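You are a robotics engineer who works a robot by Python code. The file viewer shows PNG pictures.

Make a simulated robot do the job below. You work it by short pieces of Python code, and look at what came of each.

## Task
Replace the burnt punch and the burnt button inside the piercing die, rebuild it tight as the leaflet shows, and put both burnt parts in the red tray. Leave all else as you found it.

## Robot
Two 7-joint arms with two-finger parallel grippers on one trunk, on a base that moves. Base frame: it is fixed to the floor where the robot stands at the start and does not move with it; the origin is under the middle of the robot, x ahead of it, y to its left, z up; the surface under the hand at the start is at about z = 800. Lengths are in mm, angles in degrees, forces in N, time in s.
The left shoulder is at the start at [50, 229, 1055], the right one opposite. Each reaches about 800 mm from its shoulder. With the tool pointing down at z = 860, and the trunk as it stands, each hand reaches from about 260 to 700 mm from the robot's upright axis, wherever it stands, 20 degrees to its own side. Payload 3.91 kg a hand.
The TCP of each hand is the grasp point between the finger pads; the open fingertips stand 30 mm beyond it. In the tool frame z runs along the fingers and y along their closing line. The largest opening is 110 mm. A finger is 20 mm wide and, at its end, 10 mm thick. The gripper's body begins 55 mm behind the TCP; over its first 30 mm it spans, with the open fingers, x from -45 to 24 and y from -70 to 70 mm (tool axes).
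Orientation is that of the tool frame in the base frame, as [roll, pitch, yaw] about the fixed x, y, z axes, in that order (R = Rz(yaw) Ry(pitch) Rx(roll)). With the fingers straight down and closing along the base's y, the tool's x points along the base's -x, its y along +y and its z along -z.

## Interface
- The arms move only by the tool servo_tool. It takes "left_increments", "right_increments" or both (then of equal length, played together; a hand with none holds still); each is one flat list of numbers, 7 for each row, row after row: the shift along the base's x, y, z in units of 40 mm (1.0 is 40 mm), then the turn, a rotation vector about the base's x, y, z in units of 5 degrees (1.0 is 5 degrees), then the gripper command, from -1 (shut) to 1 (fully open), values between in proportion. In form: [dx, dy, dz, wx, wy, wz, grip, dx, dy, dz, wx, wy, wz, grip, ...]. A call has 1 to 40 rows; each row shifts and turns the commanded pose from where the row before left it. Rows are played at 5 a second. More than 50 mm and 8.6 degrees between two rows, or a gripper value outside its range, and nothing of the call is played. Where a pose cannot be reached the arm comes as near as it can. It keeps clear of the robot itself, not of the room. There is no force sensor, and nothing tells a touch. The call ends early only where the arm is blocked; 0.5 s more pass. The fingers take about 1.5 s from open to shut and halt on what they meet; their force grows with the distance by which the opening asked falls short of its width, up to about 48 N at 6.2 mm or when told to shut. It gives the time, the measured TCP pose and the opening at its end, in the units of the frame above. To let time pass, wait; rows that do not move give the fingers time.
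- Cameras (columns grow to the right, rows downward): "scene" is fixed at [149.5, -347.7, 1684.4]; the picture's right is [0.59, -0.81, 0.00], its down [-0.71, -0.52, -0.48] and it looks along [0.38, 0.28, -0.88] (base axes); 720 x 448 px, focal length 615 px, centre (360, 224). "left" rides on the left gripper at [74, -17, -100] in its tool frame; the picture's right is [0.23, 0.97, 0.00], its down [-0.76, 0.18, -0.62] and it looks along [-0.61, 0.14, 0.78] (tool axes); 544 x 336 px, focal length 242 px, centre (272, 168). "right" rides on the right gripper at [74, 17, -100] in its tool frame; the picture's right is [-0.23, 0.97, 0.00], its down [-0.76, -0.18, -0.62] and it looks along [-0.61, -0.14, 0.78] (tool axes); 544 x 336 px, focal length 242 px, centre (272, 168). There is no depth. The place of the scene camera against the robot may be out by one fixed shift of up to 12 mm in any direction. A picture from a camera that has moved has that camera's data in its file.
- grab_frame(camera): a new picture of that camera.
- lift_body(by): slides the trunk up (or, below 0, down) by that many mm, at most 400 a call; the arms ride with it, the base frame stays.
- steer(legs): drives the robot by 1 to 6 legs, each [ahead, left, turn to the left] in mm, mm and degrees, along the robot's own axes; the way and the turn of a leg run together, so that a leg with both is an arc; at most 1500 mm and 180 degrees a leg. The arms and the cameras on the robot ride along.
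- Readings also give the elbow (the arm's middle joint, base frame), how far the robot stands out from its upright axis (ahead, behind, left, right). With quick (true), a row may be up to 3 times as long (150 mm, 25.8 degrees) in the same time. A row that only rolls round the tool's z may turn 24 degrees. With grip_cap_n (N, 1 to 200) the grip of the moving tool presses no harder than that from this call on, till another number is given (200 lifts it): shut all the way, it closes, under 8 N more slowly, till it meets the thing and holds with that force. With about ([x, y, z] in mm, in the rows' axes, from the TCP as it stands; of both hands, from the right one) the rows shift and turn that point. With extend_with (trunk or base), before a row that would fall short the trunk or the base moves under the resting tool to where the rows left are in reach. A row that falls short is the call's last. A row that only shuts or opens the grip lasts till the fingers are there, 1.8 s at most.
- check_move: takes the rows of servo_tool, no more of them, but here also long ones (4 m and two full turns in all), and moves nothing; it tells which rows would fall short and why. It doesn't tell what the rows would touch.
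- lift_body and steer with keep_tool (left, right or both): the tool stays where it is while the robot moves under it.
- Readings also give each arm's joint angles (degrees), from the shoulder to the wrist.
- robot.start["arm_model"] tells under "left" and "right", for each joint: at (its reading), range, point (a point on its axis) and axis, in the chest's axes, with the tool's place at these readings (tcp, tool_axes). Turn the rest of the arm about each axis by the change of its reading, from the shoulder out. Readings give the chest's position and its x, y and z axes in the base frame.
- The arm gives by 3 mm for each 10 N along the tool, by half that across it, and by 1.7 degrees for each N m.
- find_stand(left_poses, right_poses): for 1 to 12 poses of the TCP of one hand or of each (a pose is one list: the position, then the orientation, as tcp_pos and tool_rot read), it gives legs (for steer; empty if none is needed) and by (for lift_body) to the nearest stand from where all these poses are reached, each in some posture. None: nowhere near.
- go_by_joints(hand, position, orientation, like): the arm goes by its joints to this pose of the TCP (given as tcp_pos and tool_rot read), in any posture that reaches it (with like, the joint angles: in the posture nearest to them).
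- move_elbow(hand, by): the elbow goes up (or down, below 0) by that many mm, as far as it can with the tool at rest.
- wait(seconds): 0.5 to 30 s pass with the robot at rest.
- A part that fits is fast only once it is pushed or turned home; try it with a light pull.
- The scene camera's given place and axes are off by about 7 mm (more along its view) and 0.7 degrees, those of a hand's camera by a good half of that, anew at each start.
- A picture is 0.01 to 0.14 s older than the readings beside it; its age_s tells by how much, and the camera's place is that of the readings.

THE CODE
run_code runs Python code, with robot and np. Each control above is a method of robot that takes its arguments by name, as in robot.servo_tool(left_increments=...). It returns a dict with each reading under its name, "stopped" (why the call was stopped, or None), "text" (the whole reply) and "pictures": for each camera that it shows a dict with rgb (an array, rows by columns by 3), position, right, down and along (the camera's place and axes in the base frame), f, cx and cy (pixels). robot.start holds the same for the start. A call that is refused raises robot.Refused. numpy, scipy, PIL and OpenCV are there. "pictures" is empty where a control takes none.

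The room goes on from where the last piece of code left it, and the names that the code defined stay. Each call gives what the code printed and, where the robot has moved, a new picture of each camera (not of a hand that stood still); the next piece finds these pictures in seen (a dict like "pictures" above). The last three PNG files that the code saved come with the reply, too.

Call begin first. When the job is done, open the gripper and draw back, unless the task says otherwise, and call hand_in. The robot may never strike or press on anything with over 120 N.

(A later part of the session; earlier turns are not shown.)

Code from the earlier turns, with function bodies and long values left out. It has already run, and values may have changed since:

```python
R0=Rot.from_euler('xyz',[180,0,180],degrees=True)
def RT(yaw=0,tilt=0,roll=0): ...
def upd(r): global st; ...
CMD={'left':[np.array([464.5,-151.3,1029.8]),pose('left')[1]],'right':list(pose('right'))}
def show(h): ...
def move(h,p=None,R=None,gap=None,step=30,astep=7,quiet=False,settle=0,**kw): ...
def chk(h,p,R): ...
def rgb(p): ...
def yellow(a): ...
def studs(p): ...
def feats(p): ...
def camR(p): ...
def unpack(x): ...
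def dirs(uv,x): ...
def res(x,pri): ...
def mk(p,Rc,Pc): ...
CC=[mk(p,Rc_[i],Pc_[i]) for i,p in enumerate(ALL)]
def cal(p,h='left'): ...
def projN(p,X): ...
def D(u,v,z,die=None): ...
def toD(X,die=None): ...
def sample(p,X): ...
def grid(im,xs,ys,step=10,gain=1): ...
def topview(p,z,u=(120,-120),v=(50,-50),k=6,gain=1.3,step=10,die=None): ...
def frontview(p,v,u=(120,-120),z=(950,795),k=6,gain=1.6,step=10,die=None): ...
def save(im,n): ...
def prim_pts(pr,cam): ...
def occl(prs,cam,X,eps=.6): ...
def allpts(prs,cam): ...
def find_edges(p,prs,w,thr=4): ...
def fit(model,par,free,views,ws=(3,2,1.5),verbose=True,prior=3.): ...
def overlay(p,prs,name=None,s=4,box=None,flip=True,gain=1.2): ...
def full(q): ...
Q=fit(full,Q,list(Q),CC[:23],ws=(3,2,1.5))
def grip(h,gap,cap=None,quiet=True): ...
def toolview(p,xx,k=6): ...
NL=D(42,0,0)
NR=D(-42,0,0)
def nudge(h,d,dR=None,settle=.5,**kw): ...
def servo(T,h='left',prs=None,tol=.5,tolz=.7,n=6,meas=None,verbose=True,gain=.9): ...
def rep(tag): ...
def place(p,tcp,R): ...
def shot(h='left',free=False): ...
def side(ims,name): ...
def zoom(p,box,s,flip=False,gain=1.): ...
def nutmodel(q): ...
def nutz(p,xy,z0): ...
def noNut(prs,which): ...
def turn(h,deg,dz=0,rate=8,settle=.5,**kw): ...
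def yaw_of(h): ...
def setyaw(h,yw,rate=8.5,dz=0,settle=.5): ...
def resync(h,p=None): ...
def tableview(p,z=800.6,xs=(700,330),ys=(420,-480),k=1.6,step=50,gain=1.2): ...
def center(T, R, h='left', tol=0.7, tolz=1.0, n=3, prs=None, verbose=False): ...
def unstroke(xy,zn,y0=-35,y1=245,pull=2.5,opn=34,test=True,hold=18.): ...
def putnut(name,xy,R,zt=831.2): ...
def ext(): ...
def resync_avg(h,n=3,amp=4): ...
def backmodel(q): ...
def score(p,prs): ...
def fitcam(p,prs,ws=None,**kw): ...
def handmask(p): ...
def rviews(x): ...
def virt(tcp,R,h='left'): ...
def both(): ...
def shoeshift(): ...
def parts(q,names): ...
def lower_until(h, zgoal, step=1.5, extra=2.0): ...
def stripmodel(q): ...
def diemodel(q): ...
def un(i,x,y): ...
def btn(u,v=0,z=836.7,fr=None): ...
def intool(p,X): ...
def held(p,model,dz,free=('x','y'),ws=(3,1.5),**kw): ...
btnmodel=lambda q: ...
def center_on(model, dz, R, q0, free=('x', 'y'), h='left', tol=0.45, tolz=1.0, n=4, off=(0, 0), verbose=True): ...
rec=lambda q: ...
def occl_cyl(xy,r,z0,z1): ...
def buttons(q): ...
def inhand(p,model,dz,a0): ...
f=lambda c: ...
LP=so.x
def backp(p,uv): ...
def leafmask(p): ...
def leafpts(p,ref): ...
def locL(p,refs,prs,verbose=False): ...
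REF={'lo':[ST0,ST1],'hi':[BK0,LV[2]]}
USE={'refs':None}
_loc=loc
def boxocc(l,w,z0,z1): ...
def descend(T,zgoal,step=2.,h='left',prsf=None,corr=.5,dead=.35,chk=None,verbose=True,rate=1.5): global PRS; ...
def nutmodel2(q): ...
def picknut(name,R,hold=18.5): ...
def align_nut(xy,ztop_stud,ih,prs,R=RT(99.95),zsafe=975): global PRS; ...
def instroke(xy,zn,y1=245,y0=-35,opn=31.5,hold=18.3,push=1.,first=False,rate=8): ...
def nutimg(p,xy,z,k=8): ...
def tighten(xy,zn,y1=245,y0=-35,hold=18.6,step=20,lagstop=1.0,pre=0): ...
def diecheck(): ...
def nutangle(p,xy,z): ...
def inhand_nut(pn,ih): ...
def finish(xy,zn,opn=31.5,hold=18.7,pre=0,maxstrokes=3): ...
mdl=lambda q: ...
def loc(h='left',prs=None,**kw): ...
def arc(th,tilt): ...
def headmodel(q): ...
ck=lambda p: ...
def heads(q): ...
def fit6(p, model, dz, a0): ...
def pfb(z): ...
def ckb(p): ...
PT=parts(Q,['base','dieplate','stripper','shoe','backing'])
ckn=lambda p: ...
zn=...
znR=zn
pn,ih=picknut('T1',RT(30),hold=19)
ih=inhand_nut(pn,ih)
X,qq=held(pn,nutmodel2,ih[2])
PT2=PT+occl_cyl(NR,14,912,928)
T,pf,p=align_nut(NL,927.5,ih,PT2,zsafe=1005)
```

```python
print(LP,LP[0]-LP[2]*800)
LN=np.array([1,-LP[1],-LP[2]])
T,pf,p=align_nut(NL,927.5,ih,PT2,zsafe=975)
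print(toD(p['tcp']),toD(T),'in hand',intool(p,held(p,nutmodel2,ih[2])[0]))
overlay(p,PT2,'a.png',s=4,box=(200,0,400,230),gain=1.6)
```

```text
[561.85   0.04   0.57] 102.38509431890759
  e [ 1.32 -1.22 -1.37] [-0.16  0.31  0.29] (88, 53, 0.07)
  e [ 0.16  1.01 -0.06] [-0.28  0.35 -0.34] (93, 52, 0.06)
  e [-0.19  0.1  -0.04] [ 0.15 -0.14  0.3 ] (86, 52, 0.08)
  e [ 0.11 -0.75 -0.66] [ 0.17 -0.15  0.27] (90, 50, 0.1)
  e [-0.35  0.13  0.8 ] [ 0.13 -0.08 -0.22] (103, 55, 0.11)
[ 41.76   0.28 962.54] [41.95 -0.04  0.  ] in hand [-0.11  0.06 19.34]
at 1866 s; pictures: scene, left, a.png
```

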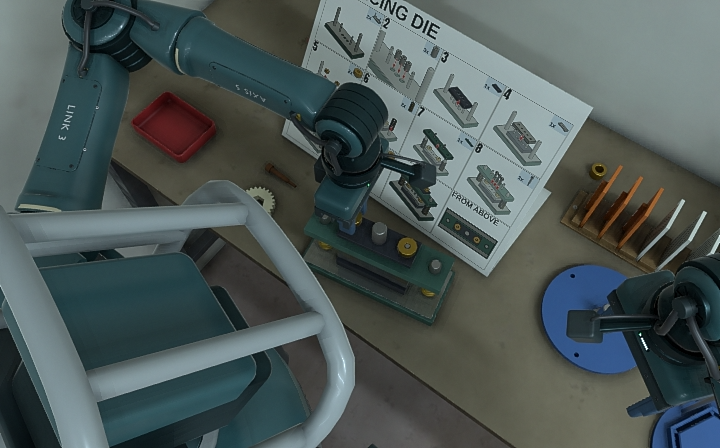

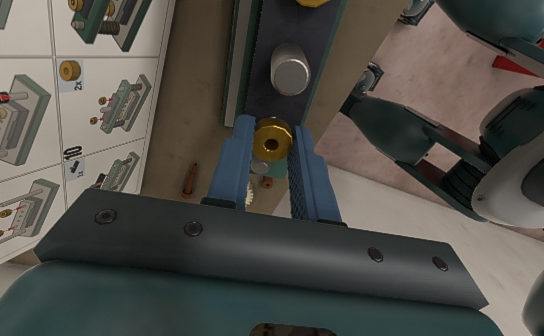

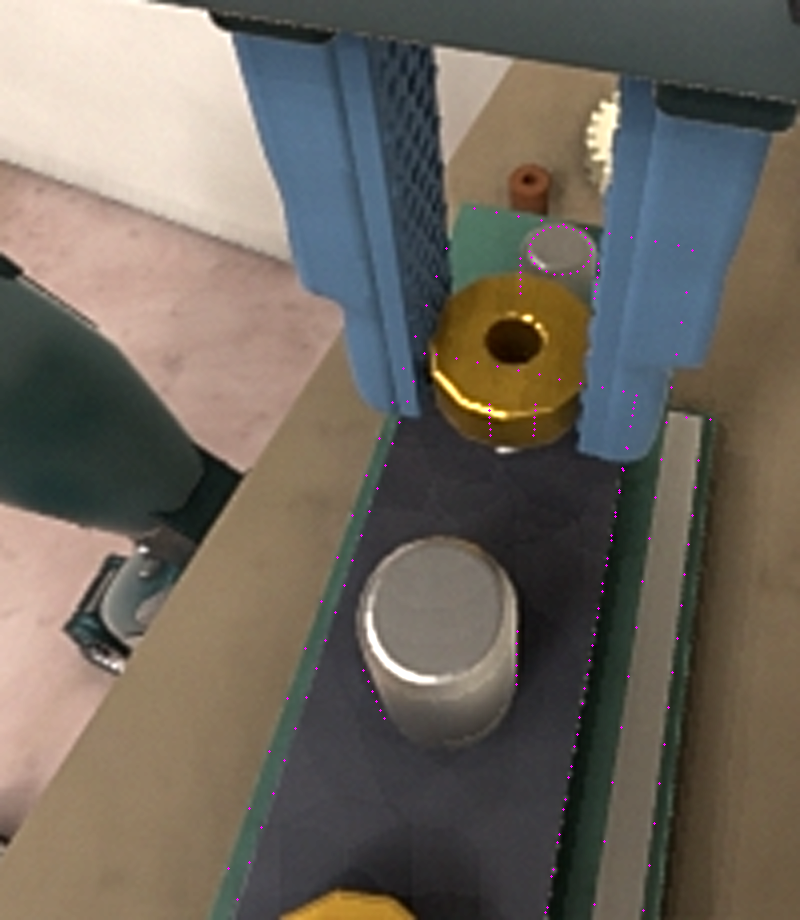

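```python
LOG=descend(T,930.3+ih[2],1.8,prsf=pf,chk=ckn)
p=LOG[-1];print('nut top',nutz(p,NL,931.8));show('left')
overlay(p,PT2,'a.png',s=4,box=(200,0,400,230),gain=1.6)
```

```text
[  0.5    0.06 960.57] (93, 55, 0.11) [-0.15  0.02 19.34]
   [  0.76  -0.6  958.39] (96, 50, 0.1) [-0.14  0.05 19.34]
   [  0.52  -0.38 957.66] (103, 57, 0.1) [-0.18  0.   19.34]
   [  0.6   -0.11 955.87] (99, 52, 0.11) [-0.19  0.02 19.34]
   [  0.55   0.26 954.29] (114, 52, 0.13) [-0.18  0.04 19.34]
   [  0.24   0.13 953.04] (107, 60, 0.11) [-0.18  0.02 19.34]
   [  0.2   -0.08 950.87] (105, 62, 0.11) [-0.23  0.01 19.34]
   [  0.15  -0.06 950.91] (102, 56, 0.1) [-0.23 -0.   19.34]
   [  0.17  -0.08 950.84] (104, 59, 0.11) [-0.23 -0.01 19.34]
  no longer sinking
nut top 932.1899992192565
left cmd [ 457.12 -110.52  947.43] err [-0.52  1.62  2.07] [ 0.18  0.24 -0.17] gap 23.0 q [109.7, 26.8, -95.3, 111.4, -72.1, 87.4, 3.0] t 1876.8
at 1877 s; pictures: scene, left, a.png
```

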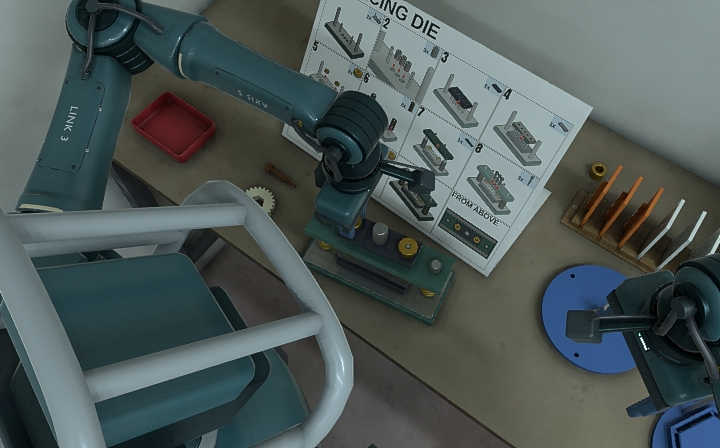

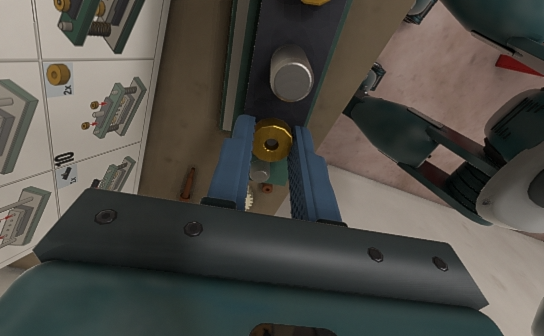

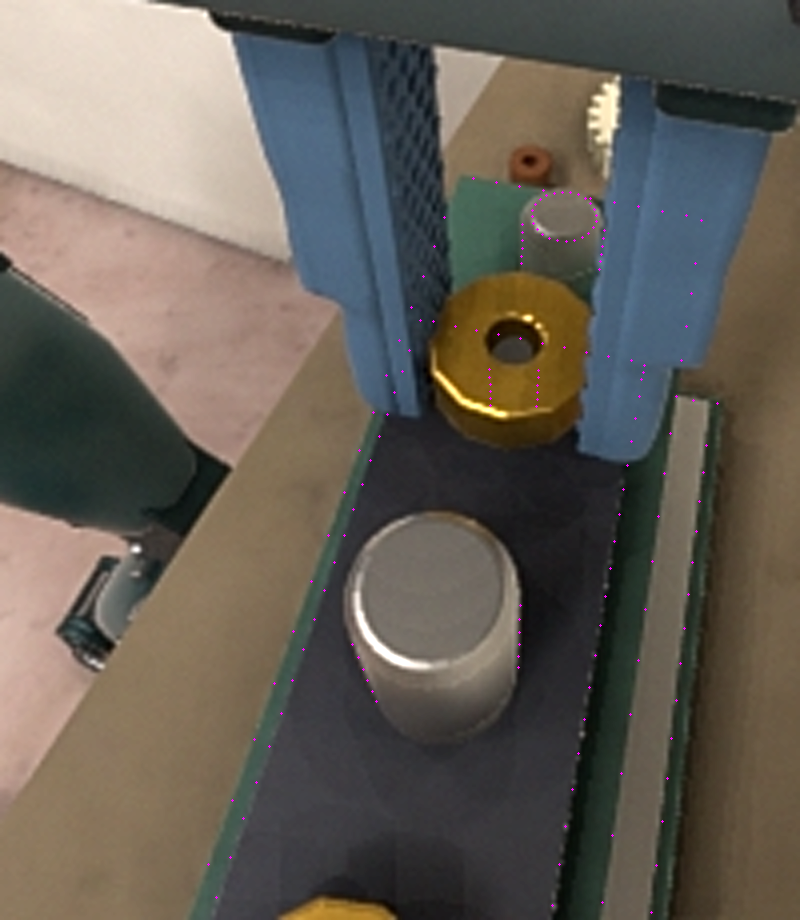

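```python
USE['refs']=None
PRS=PT2+occl_cyl(NL,14,912,933)
zn,pe,p=instroke(NL,932.2,first=True,opn=34)
zn,pe,p=instroke(NL,zn,opn=34,push=1.)
if zn<930.4:
    for k in range(3):
        zn,pe,p=instroke(NL,zn,opn=34,push=0)
znL=zn
print(diecheck())
overlay(p,PT+nutmodel(dict(x=NL[0],y=NL[1],z=zn)),'a.png',s=4,box=(130,30,420,230),gain=1.6)
```

```text
end tcp [ -0.08  -0.6  949.86] yaw lag -0.1 nut top 931.83 (312, 0.25)
end tcp [  0.14  -0.5  948.63] yaw lag 0.1 nut top 930.3 (312, 0.23)
end tcp [  0.59  -0.79 947.83] yaw lag -0.0 nut top 929.31 (309, 0.24)
end tcp [  0.62  -0.73 947.1 ] yaw lag 0.0 nut top 928.49 (313, 0.23)
end tcp [  0.21  -0.21 946.16] yaw lag 0.4 nut top 927.63 (316, 0.23)
[ 0.13 -0.04]
at 1959 s; pictures: scene, left, a.png
```

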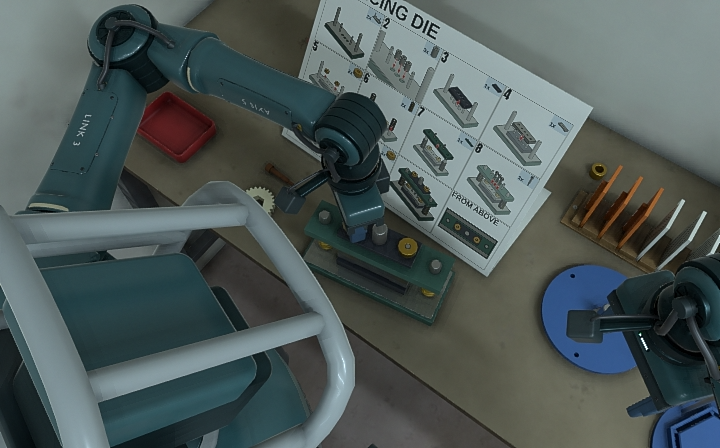

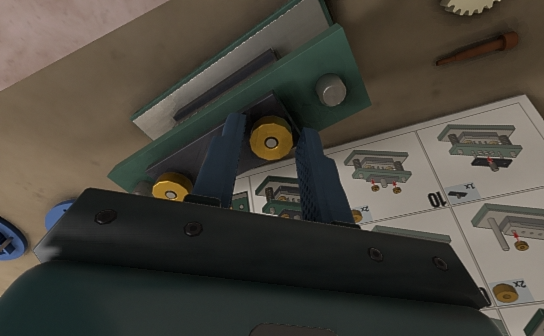

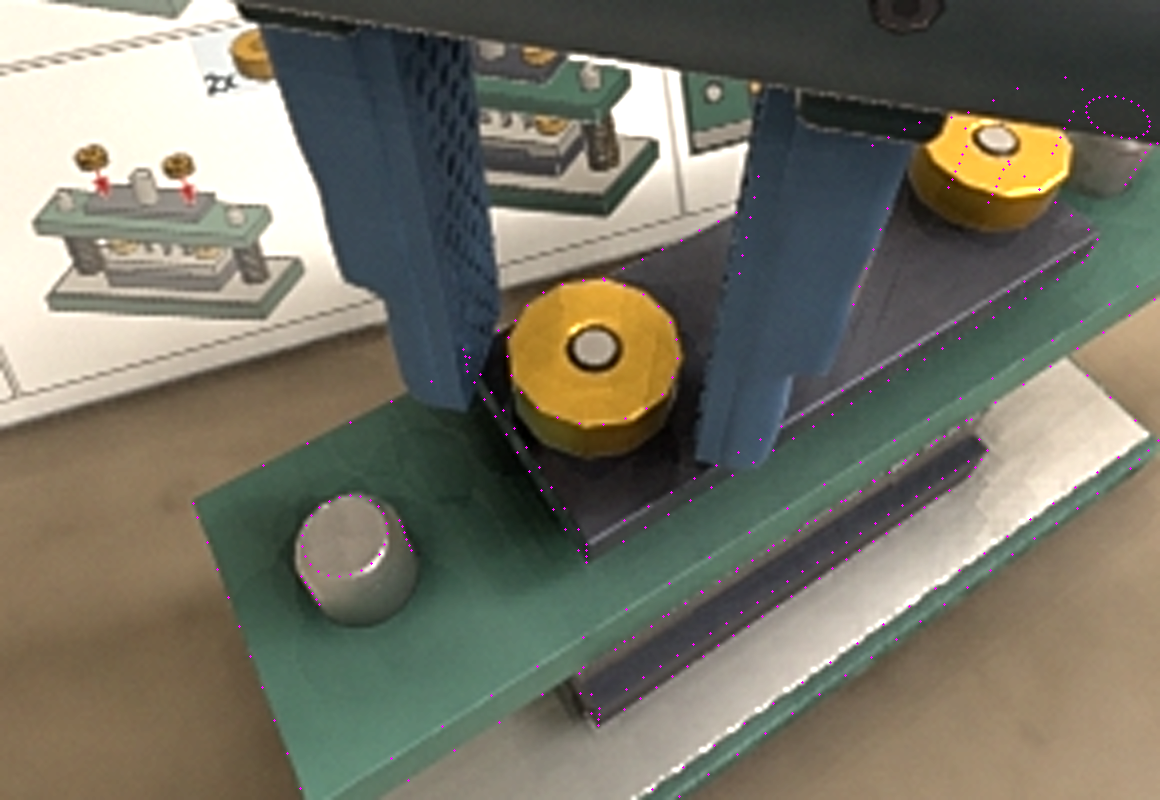

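```python
zz,p=finish(NL,znL,opn=34,pre=120)
print(zz)
overlay(p,PT,'a.png',s=4,box=(130,30,420,230),gain=1.6)
```

```text
gaps [22.9, 22.9, 22.9, 22.9, 22.9, 22.9, 22.9, 22.9, 22.9, 22.9, 22.9, 22.9, 22.9, 22.9, 22.9, 22.9] 
 lags [0.3, -0.0, -0.1, 0.1, 0.3, 0.1, -0.0, 0.3, 0.3, 0.4, 0.5, 0.2, 0.5, 0.3, 0.6, 0.5] slips 0
nut top 927.33 yaw -35 [ 0.14 -0.08]
gaps [23.1, 22.8, 22.8, 22.8, 22.8, 22.8, 22.8, 22.8, 22.8, 22.8, 22.8, 22.8, 22.8, 22.8, 22.8, 23.1, 24.0, 24.8, 24.3, 23.3, 23.2, 24.4, 24.5, 24.1, 23.2] 
 lags [-0.2, 0.2, 0.2, 0.2, 0.3, 0.2, 0.1, 0.3, 0.7, 0.8, 0.6, 0.7, 0.7, 0.6, 0.9, 0.6, 1.0, 0.7, 0.3, -0.3, 1.5, 1.0, 0.3, 0.2, 0.7] slips 2
nut top 926.67 yaw -4 [ 0.12 -0.02]
926.6697163435498
at 2026 s; pictures: scene, left, a.png
```

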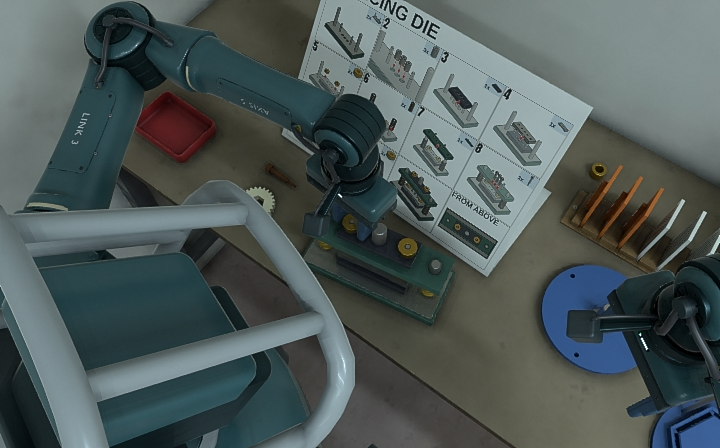

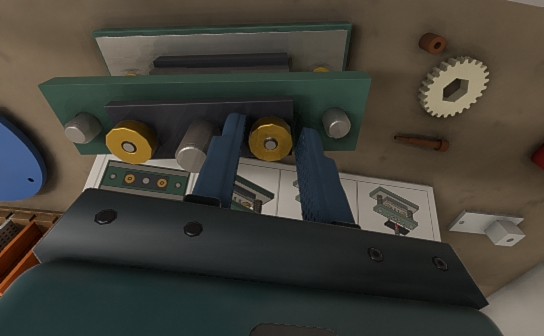

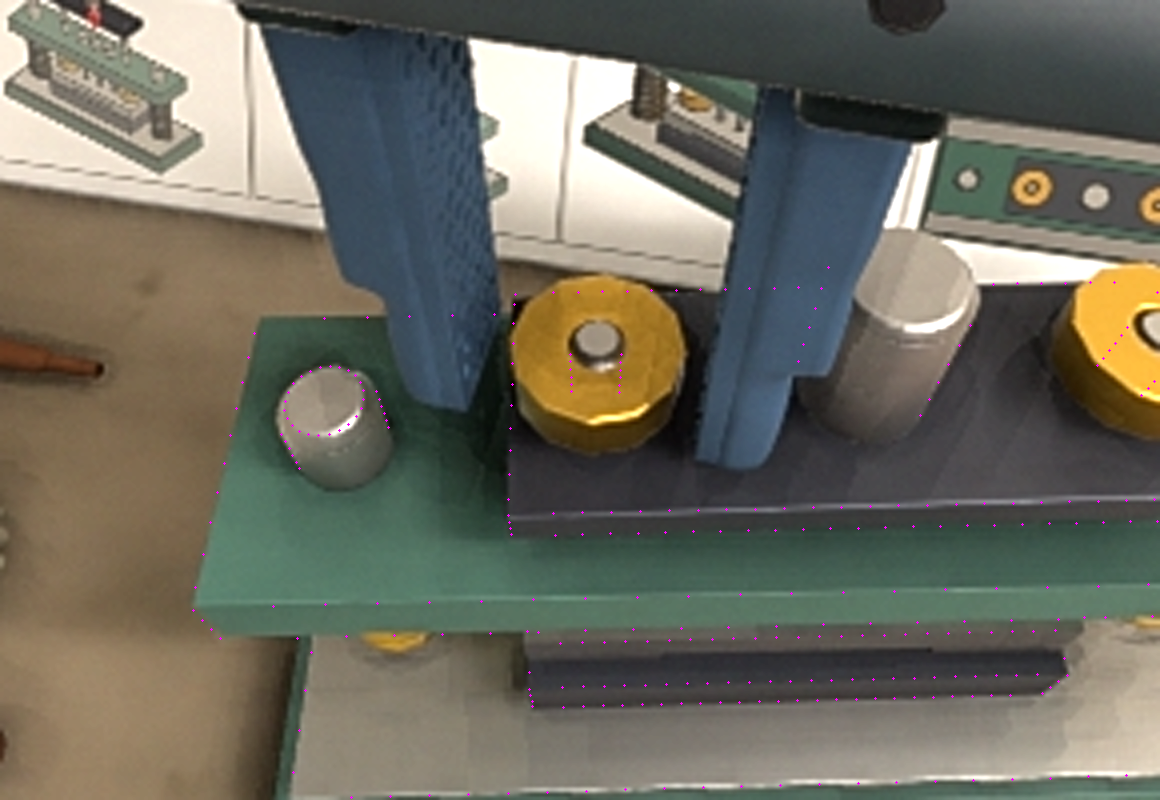

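```python
znL=zz
def tonut(xy,zn,yw=100):
    global PRS
    nudge('left',[0,0,15],step=5,settle=0)
    move('left',[CMD['left'][0][0],CMD['left'][0][1],985],step=10,quiet=True)
    setyaw('left',yw,settle=0)
    move('left',[xy[0],xy[1],985],RT(yw),step=15,settle=.5,quiet=True)
    PRS=PT+occl_cyl(NR,14,912,928)+occl_cyl(NL,14,912,928)
    center([xy[0],xy[1],985],RT(yw),tol=.8,n=2,verbose=True)
    move('left',[xy[0],xy[1],zn+18.7],RT(yw),step=6,settle=.5,quiet=True)
    return center([xy[0],xy[1],zn+18.7],RT(yw),tol=.6,n=3,verbose=True)
p=tonut(NR,znR+.4)
print(nutz(p,NR,927.3))
zz,p=finish(NR,znR+.4,opn=34,pre=120)
print(zz)
overlay(p,PT,'a.png',s=4,box=(130,30,420,230),gain=1.6)
```

```text
e [ 1.17 -0.73 -0.49] [-0.03 -0.28  0.3 ] (179, 0.17)
  e [ 0.54  0.56 -0.65] [-0.37  0.23 -0.33] (182, 0.18)
  e [-0.32 -0.44 -0.53] [0.39 0.06 0.3 ] (177, 0.19)
  e [-0.63  1.08  0.72] [-0.18 -0.19  0.23] (164, 0.22)
  e [-0.11  0.22 -0.4 ] [-0.13 -0.19 -0.31] (160, 0.21)
927.4966903837363
gaps [22.9, 22.9, 22.9, 22.9, 22.9, 22.9, 22.9, 22.9, 22.9, 23.1, 24.6, 24.6, 24.2, 23.1, 24.0, 24.6] 
 lags [0.3, 0.6, 0.7, 0.8, 0.9, 0.6, 1.0, 0.7, 1.1, 1.4, 1.3, 0.7, 0.4, 0.6, 1.2, 1.2] slips 2
nut top 926.89 yaw -35 [ 0.04 -0.04]
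926.8864933782617
at 2067 s; pictures: scene, left, a.png
```

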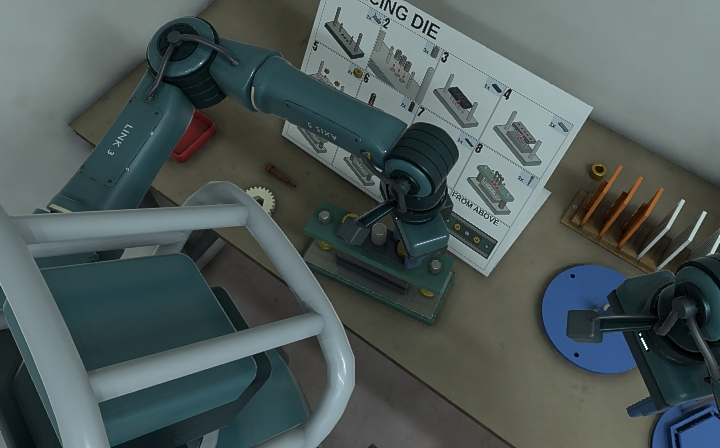

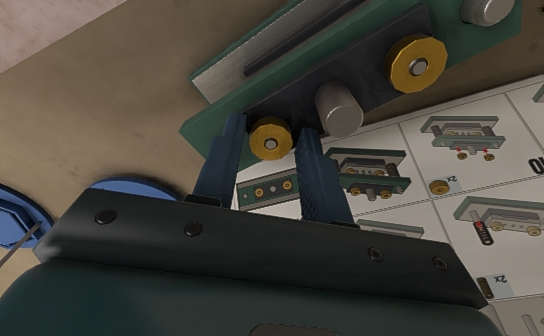

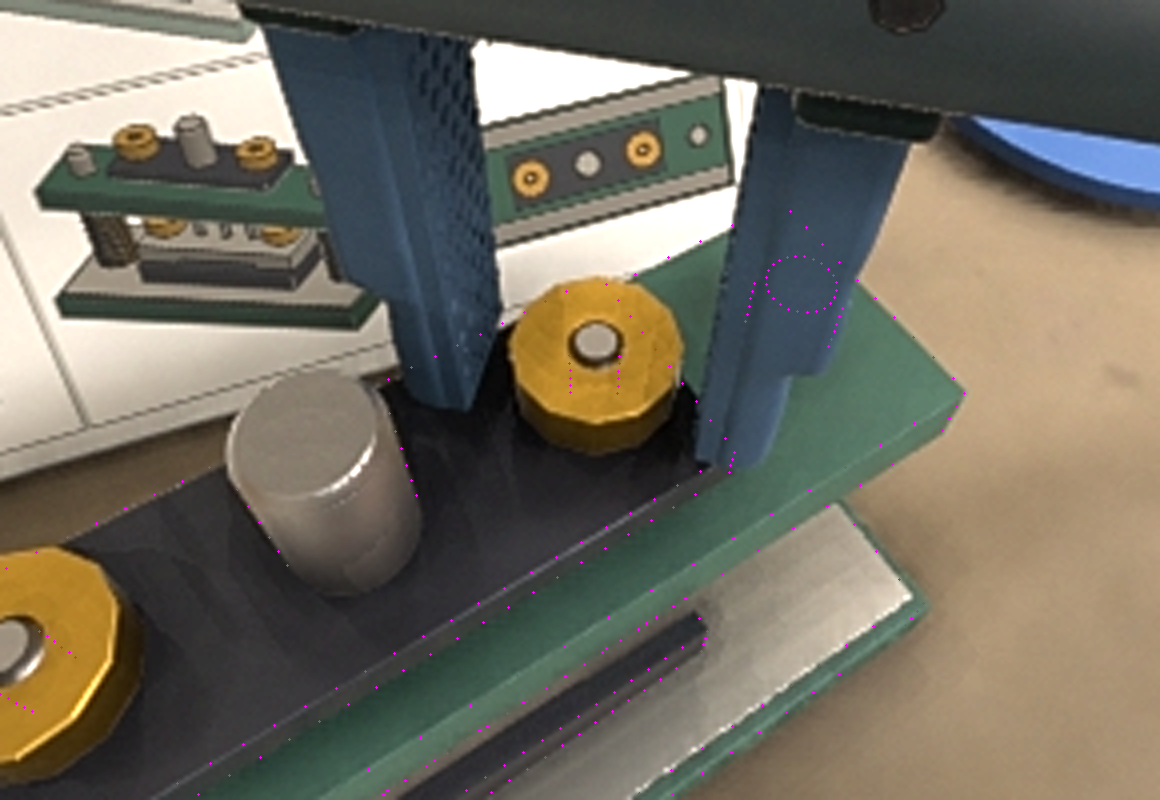

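```python
znR=zz;pR_end=p
def allpics():
    out=[]
    for k,v in list(globals().items()):
        if isinstance(v,dict) and 'rgb' in v: out.append((k,v))
        elif isinstance(v,(list,tuple)):
            for i,w in enumerate(v):
                if isinstance(w,dict) and 'rgb' in w: out.append((f'{k}[{i}]',w))
    return out
for k,v in allpics():
    if 'tcp' in v and v.get('t',0)<420:
        e=(v['R']*R0.inv()).as_euler('ZYX',degrees=True)
        print(k,v.get('hand'),v.get('t'),np.round(toD(v['tcp']),1),np.round(e,0))
```

```text
c left None [   2.2    1.3 1060.3] [100.   0.   0.]
CV[0] left None [  -2.6    5.  1020.3] [ 0. -0. -0.]
CV[1] left None [  42.4   -5.6 1014.2] [-25.   0.   0.]
CV[2] left None [   1.1    1.2 1019.5] [50. -0. -0.]
CV[3] left None [  -0.1    2.9 1016. ] [100.   0.   0.]
CV[4] left None [  39.8    8.5 1038.9] [145.  -0.  -0.]
CV[5] left None [   4.1  -21.9 1020.7] [-170.   -0.   -0.]
CV[6] left None [  31.   -58.  1020.6] [ 0.  0. -0.]
CV[7] left None [  0.4 -79.8 990.9] [ 10. -15.   0.]
CV[8] left None [  0.8 -88.3 900. ] [ 10. -30.  -0.]
CV[9] left None [  6. -21. 998.] [ 10. -15.   0.]
CV[10] left None [  -1.9   18.1 1000.8] [ 10. -20.   0.]
CV[11] left None [  -2.3   14.6 1060.7] [ 10. -10.  -0.]
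CV[12] left None [ -0.8   5.  989.7] [10.  0. -0.]
CV[13] left None [ -0.1   7.  991.5] [35.  0.  0.]
CV[14] left None [  1.1   5.2 989.7] [70.  0.  0.]
CV[15] left None [  1.4   5.3 989.7] [100.   0.   0.]
CV[16] left None [-38.2  -7.1 997.8] [100.  15.   0.]
CV[17] left None [  40.6    8.6 1000.7] [100. -20.  -0.]
CV[18] left None [  -1.    16.5 1000.5] [100.  -0.  15.]
CV[19] left None [  4.7 -14.1 999.1] [100.   0. -15.]
CV[20] left None [  2.1   1.9 999.8] [130.   0.   0.]
CV[21] left None [  2.1   2.1 999.4] [165.   0.   0.]
CV[22] left None [   2.2    1.3 1060.3] [100.   0.   0.]
ref left None [  -0.8    0.5 1031.4] [100.   0.   0.]
ALL[0] left None [  -2.6    5.  1020.3] [ 0. -0. -0.]
ALL[1] left None [  42.4   -5.6 1014.2] [-25.   0.   0.]
ALL[2] left None [   1.1    1.2 1019.5] [50. -0. -0.]
ALL[3] left None [  -0.1    2.9 1016. ] [100.   0.   0.]
ALL[4] left None [  39.8    8.5 1038.9] [145.  -0.  -0.]
ALL[5] left None [   4.1  -21.9 1020.7] [-170.   -0.   -0.]
ALL[6] left None [  31.   -58.  1020.6] [ 0.  0. -0.]
ALL[7] left None [  0.4 -79.8 990.9] [ 10. -15.   0.]
ALL[8] left None [  0.8 -88.3 900. ] [ 10. -30.  -0.]
ALL[9] left None [  6. -21. 998.] [ 10. -15.   0.]
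ALL[10] left None [  -1.9   18.1 1000.8] [ 10. -20.   0.]
ALL[11] left None [  -2.3   14.6 1060.7] [ 10. -10.  -0.]
ALL[12] left None [ -0.8   5.  989.7] [10.  0. -0.]
ALL[13] left None [ -0.1   7.  991.5] [35.  0.  0.]
ALL[14] left None [  1.1   5.2 989.7] [70.  0.  0.]
ALL[15] left None [  1.4   5.3 989.7] [100.   0.   0.]
ALL[16] left None [-38.2  -7.1 997.8] [100.  15.   0.]
ALL[17] left None [  40.6    8.6 1000.7] [100. -20.  -0.]
ALL[18] left None [  -1.    16.5 1000.5] [100.  -0.  15.]
ALL[19] left None [  4.7 -14.1 999.1] [100.   0. -15.]
ALL[20] left None [  2.1   1.9 999.8] [130.   0.   0.]
ALL[21] left None [  2.1   2.1 999.4] [165.   0.   0.]
ALL[22] left None [   2.2    1.3 1060.3] [100.   0.   0.]
CC[0] left None [  -2.6    5.  1020.3] [ 0. -0. -0.]
CC[1] left None [  42.4   -5.6 1014.2] [-25.   0.   0.]
CC[2] left None [   1.1    1.2 1019.5] [50. -0. -0.]
CC[3] left None [  -0.1    2.9 1016. ] [100.   0.   0.]
CC[4] left None [  39.8    8.5 1038.9] [145.  -0.  -0.]
CC[5] left None [   4.1  -21.9 1020.7] [-170.   -0.   -0.]
CC[6] left None [  31.   -58.  1020.6] [ 0.  0. -0.]
CC[7] left None [  0.4 -79.8 990.9] [ 10. -15.   0.]
CC[8] left None [  0.8 -88.3 900. ] [ 10. -30.  -0.]
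CC[9] left None [  6. -21. 998.] [ 10. -15.   0.]
CC[10] left None [  -1.9   18.1 1000.8] [ 10. -20.   0.]
CC[11] left None [  -2.3   14.6 1060.7] [ 10. -10.  -0.]
CC[12] left None [ -0.8   5.  989.7] [10.  0. -0.]
CC[13] left None [ -0.1   7.  991.5] [35.  0.  0.]
CC[14] left None [  1.1   5.2 989.7] [70.  0.  0.]
CC[15] left None [  1.4   5.3 989.7] [100.   0.   0.]
CC[16] left None [-38.2  -7.1 997.8] [100.  15.   0.]
CC[17] left None [  40.6    8.6 1000.7] [100. -20.  -0.]
CC[18] left None [  -1.    16.5 1000.5] [100.  -0.  15.]
CC[19] left None [  4.7 -14.1 999.1] [100.   0. -15.]
CC[20] left None [  2.1   1.9 999.8] [130.   0.   0.]
CC[21] left None [  2.1   2.1 999.4] [165.   0.   0.]
CC[22] left None [   2.2    1.3 1060.3] [100.   0.   0.]
FG[0] left None [ 140.4  -39.6 1018.3] [10.  0.  0.]
FG[1] left None [ 140.5  -39.6 1018.3] [10.  0.  0.]
FG[2] left None [ 140.4  -39.6 1018.3] [10.  0.  0.]
FG[3] left None [ 140.4  -39.6 1018.3] [10.  0.  0.]
Sx scene None [ 228.2 -430.6    0. ] [0. 0. 0.]
SP[0] left 268.6 [371.4 193.3 929.6] [30.  0.  0.]
SP[1] left 270.0 [370.5 229.1 935.7] [30.  0. -0.]
SP[2] left 272.4 [370.8 229.3 934.6] [80.  0.  0.]
SP[3] left 275.0 [377.  195.2 930.2] [ 20. -20.   0.]
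at 2067 s; pictures: none, as the robot has not moved
```

```python
nudge('left',[0,0,15],step=5,settle=0)
move('left',[NR[0],NR[1],990],step=10,quiet=True)
setyaw('left',10,settle=0)
PF=parts(Q,['base','dieplate','stripper','shoe','backing','tnutL','tnutR'])
def revisit(ref,via=None):
    global PRS
    PRS=PF
    move('left',ref['tcp'],ref['R'],step=15,settle=.5,quiet=True)
    return center(ref['tcp'],ref['R'],tol=.6,tolz=.6,n=3,verbose=True)
F7=revisit(CC[7])
move('left',D(0,-100,990),RT(10,30),quiet=True)
F8=revisit(CC[8])
save(np.vstack([zoom(CC[8],(130,20,420,200),4,True,1.5),zoom(F8,(130,20,420,200),4,True,1.5)]),'a.png')
save(np.vstack([zoom(CC[7],(130,20,420,200),4,True,1.5),zoom(F7,(130,20,420,200),4,True,1.5)]),'b.png')
```

```text
e [ 2.56 -0.24  1.57] [0.19 0.33 0.12] (353, 0.23)
  e [ 0.02 -0.52 -0.75] [-0.25  0.07  0.07] (359, 0.22)
  e [-0.02 -0.49 -0.84] [-0.25  0.01  0.07] (347, 0.2)
  e [-0.63  0.48  0.24] [-0.29  0.02  0.02] (351, 0.23)
  e [-1.07  0.26  0.87] [0.04 0.48 0.1 ] (236, 0.33)
  e [ 0.17  0.18 -0.23] [0.04 0.43 0.05] (241, 0.37)
at 2080 s; pictures: scene, left, a.png, b.png
```

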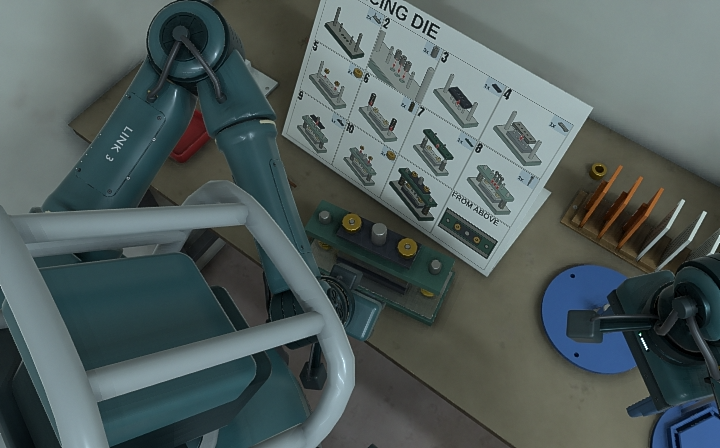

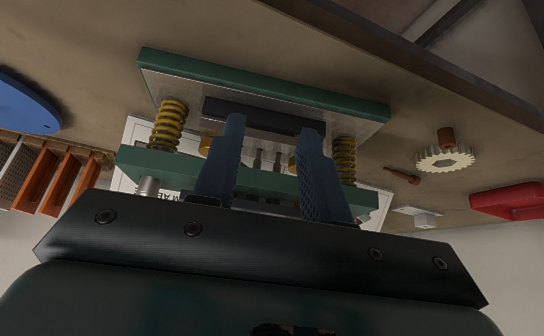

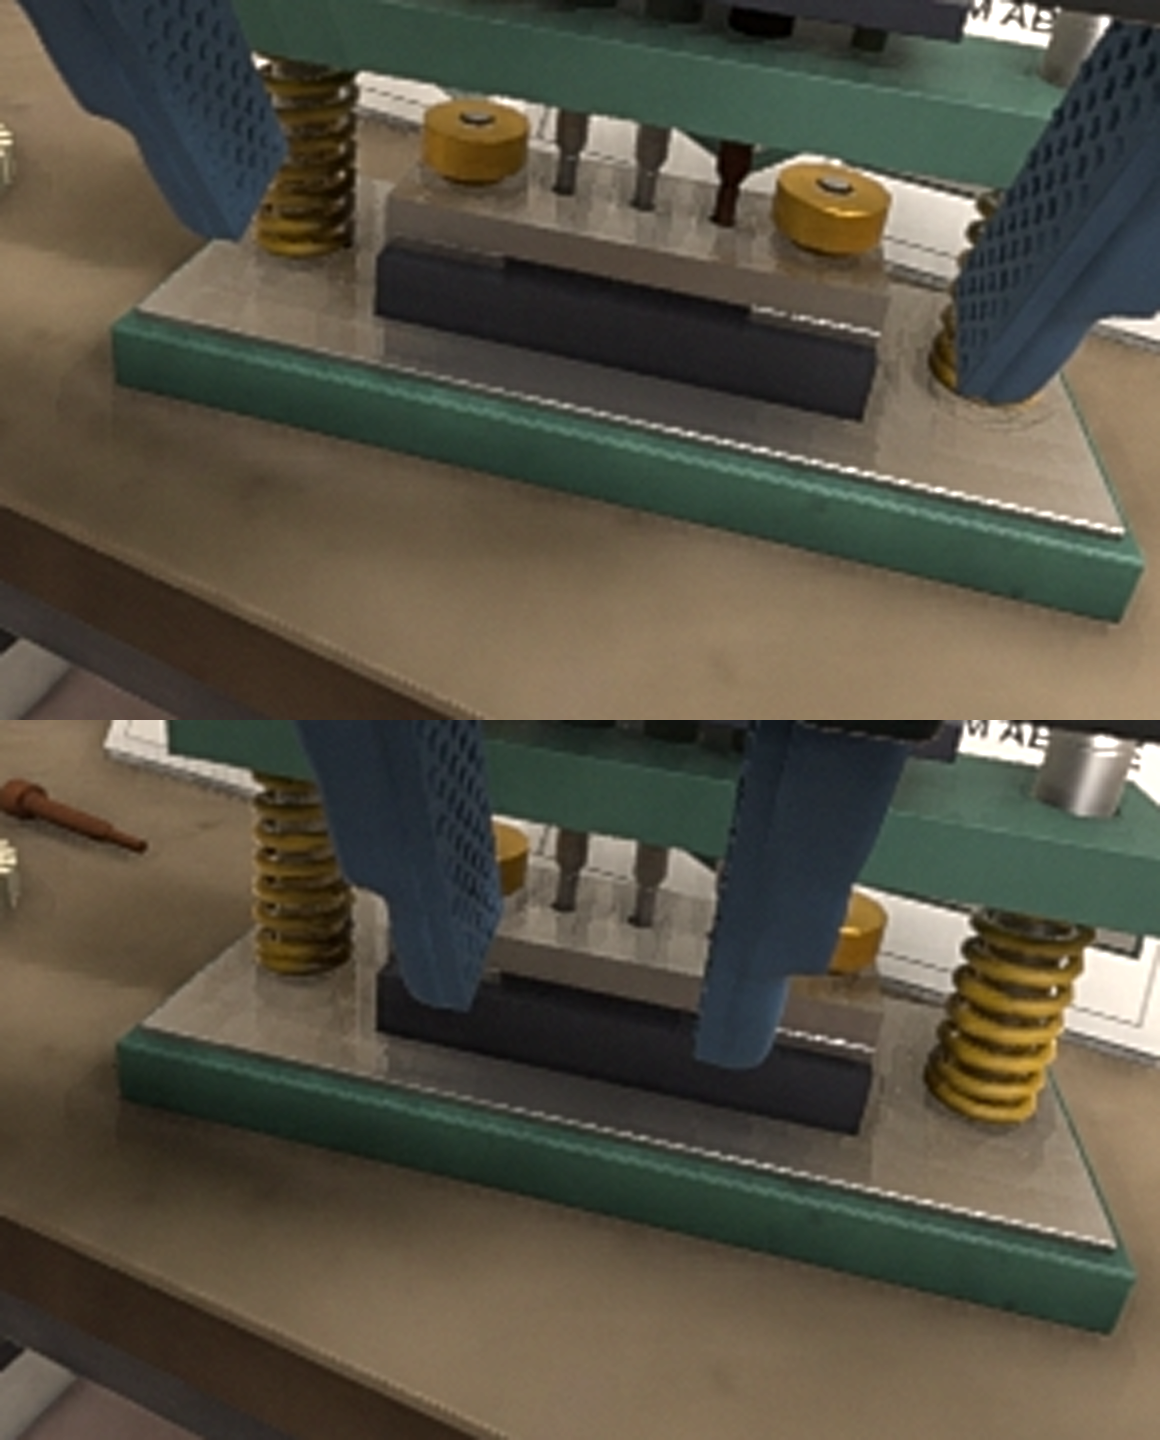

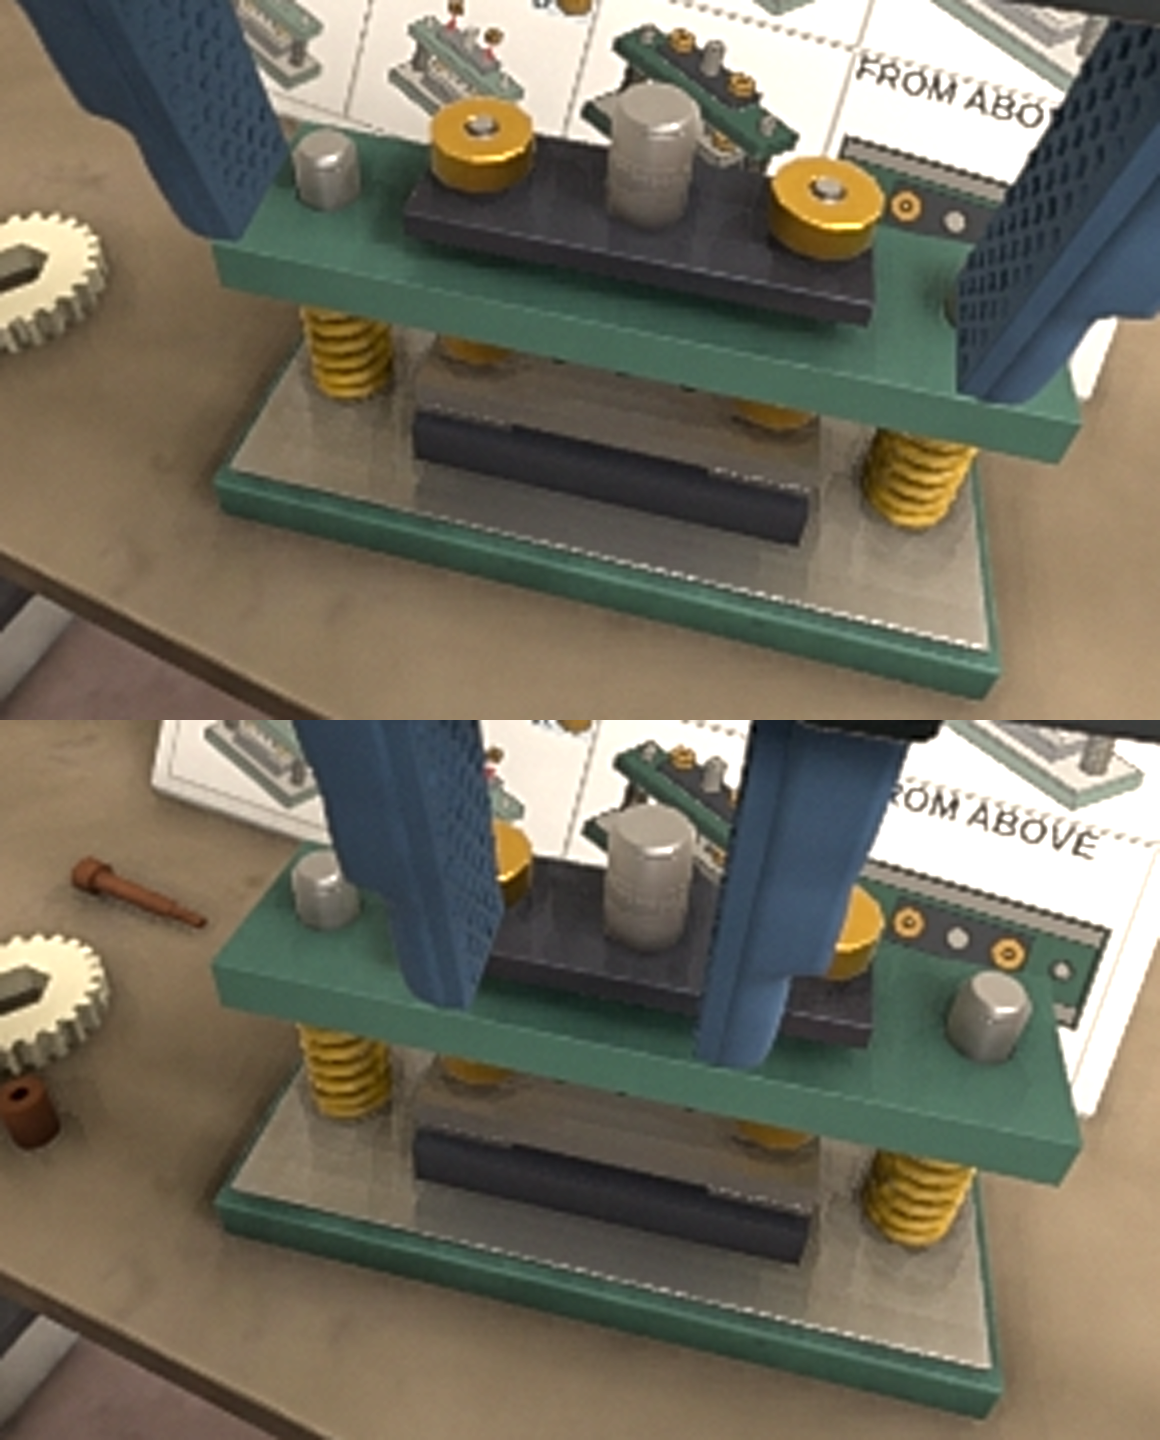

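```python
grip('left',110);upd(robot.wait(seconds=.5))
F8=center(CC[8]['tcp'],CC[8]['R'],tol=.6,tolz=.6,n=3,verbose=True)
move('left',D(0,-100,990),RT(10,30),quiet=True)
F7=revisit(CC[7])
save(np.vstack([zoom(CC[8],(180,90,340,200),7,True,1.5),zoom(F8,(180,90,340,200),7,True,1.5)]),'a.png')
save(np.vstack([zoom(CC[7],(180,100,340,190),8,True,1.5),zoom(F7,(180,100,340,190),8,True,1.5)]),'b.png')
for nm,pp in (('orig',CC[7]),('now',F7)):
    pp=_loc.__globals__['locate'](pp,PF) if 'locate' in globals() and False else pp
    print(nm,[round(nutz(pp,xy,926.8),2) for xy in (NL,NR)])
```

```text
e [-0.37 -0.14 -0.23] [0.33 0.12 0.08] (264, 0.35)
  e [ 0.58 -0.61 -0.34] [-0.14 -0.33  0.23] (401, 0.29)
  e [ 0.28  0.33 -0.33] [-0.13 -0.23 -0.25] (403, 0.3)
orig [np.float64(926.37), np.float64(926.62)]
now [np.float64(926.09), np.float64(926.31)]
at 2086 s; pictures: scene, left, a.png, b.png
```

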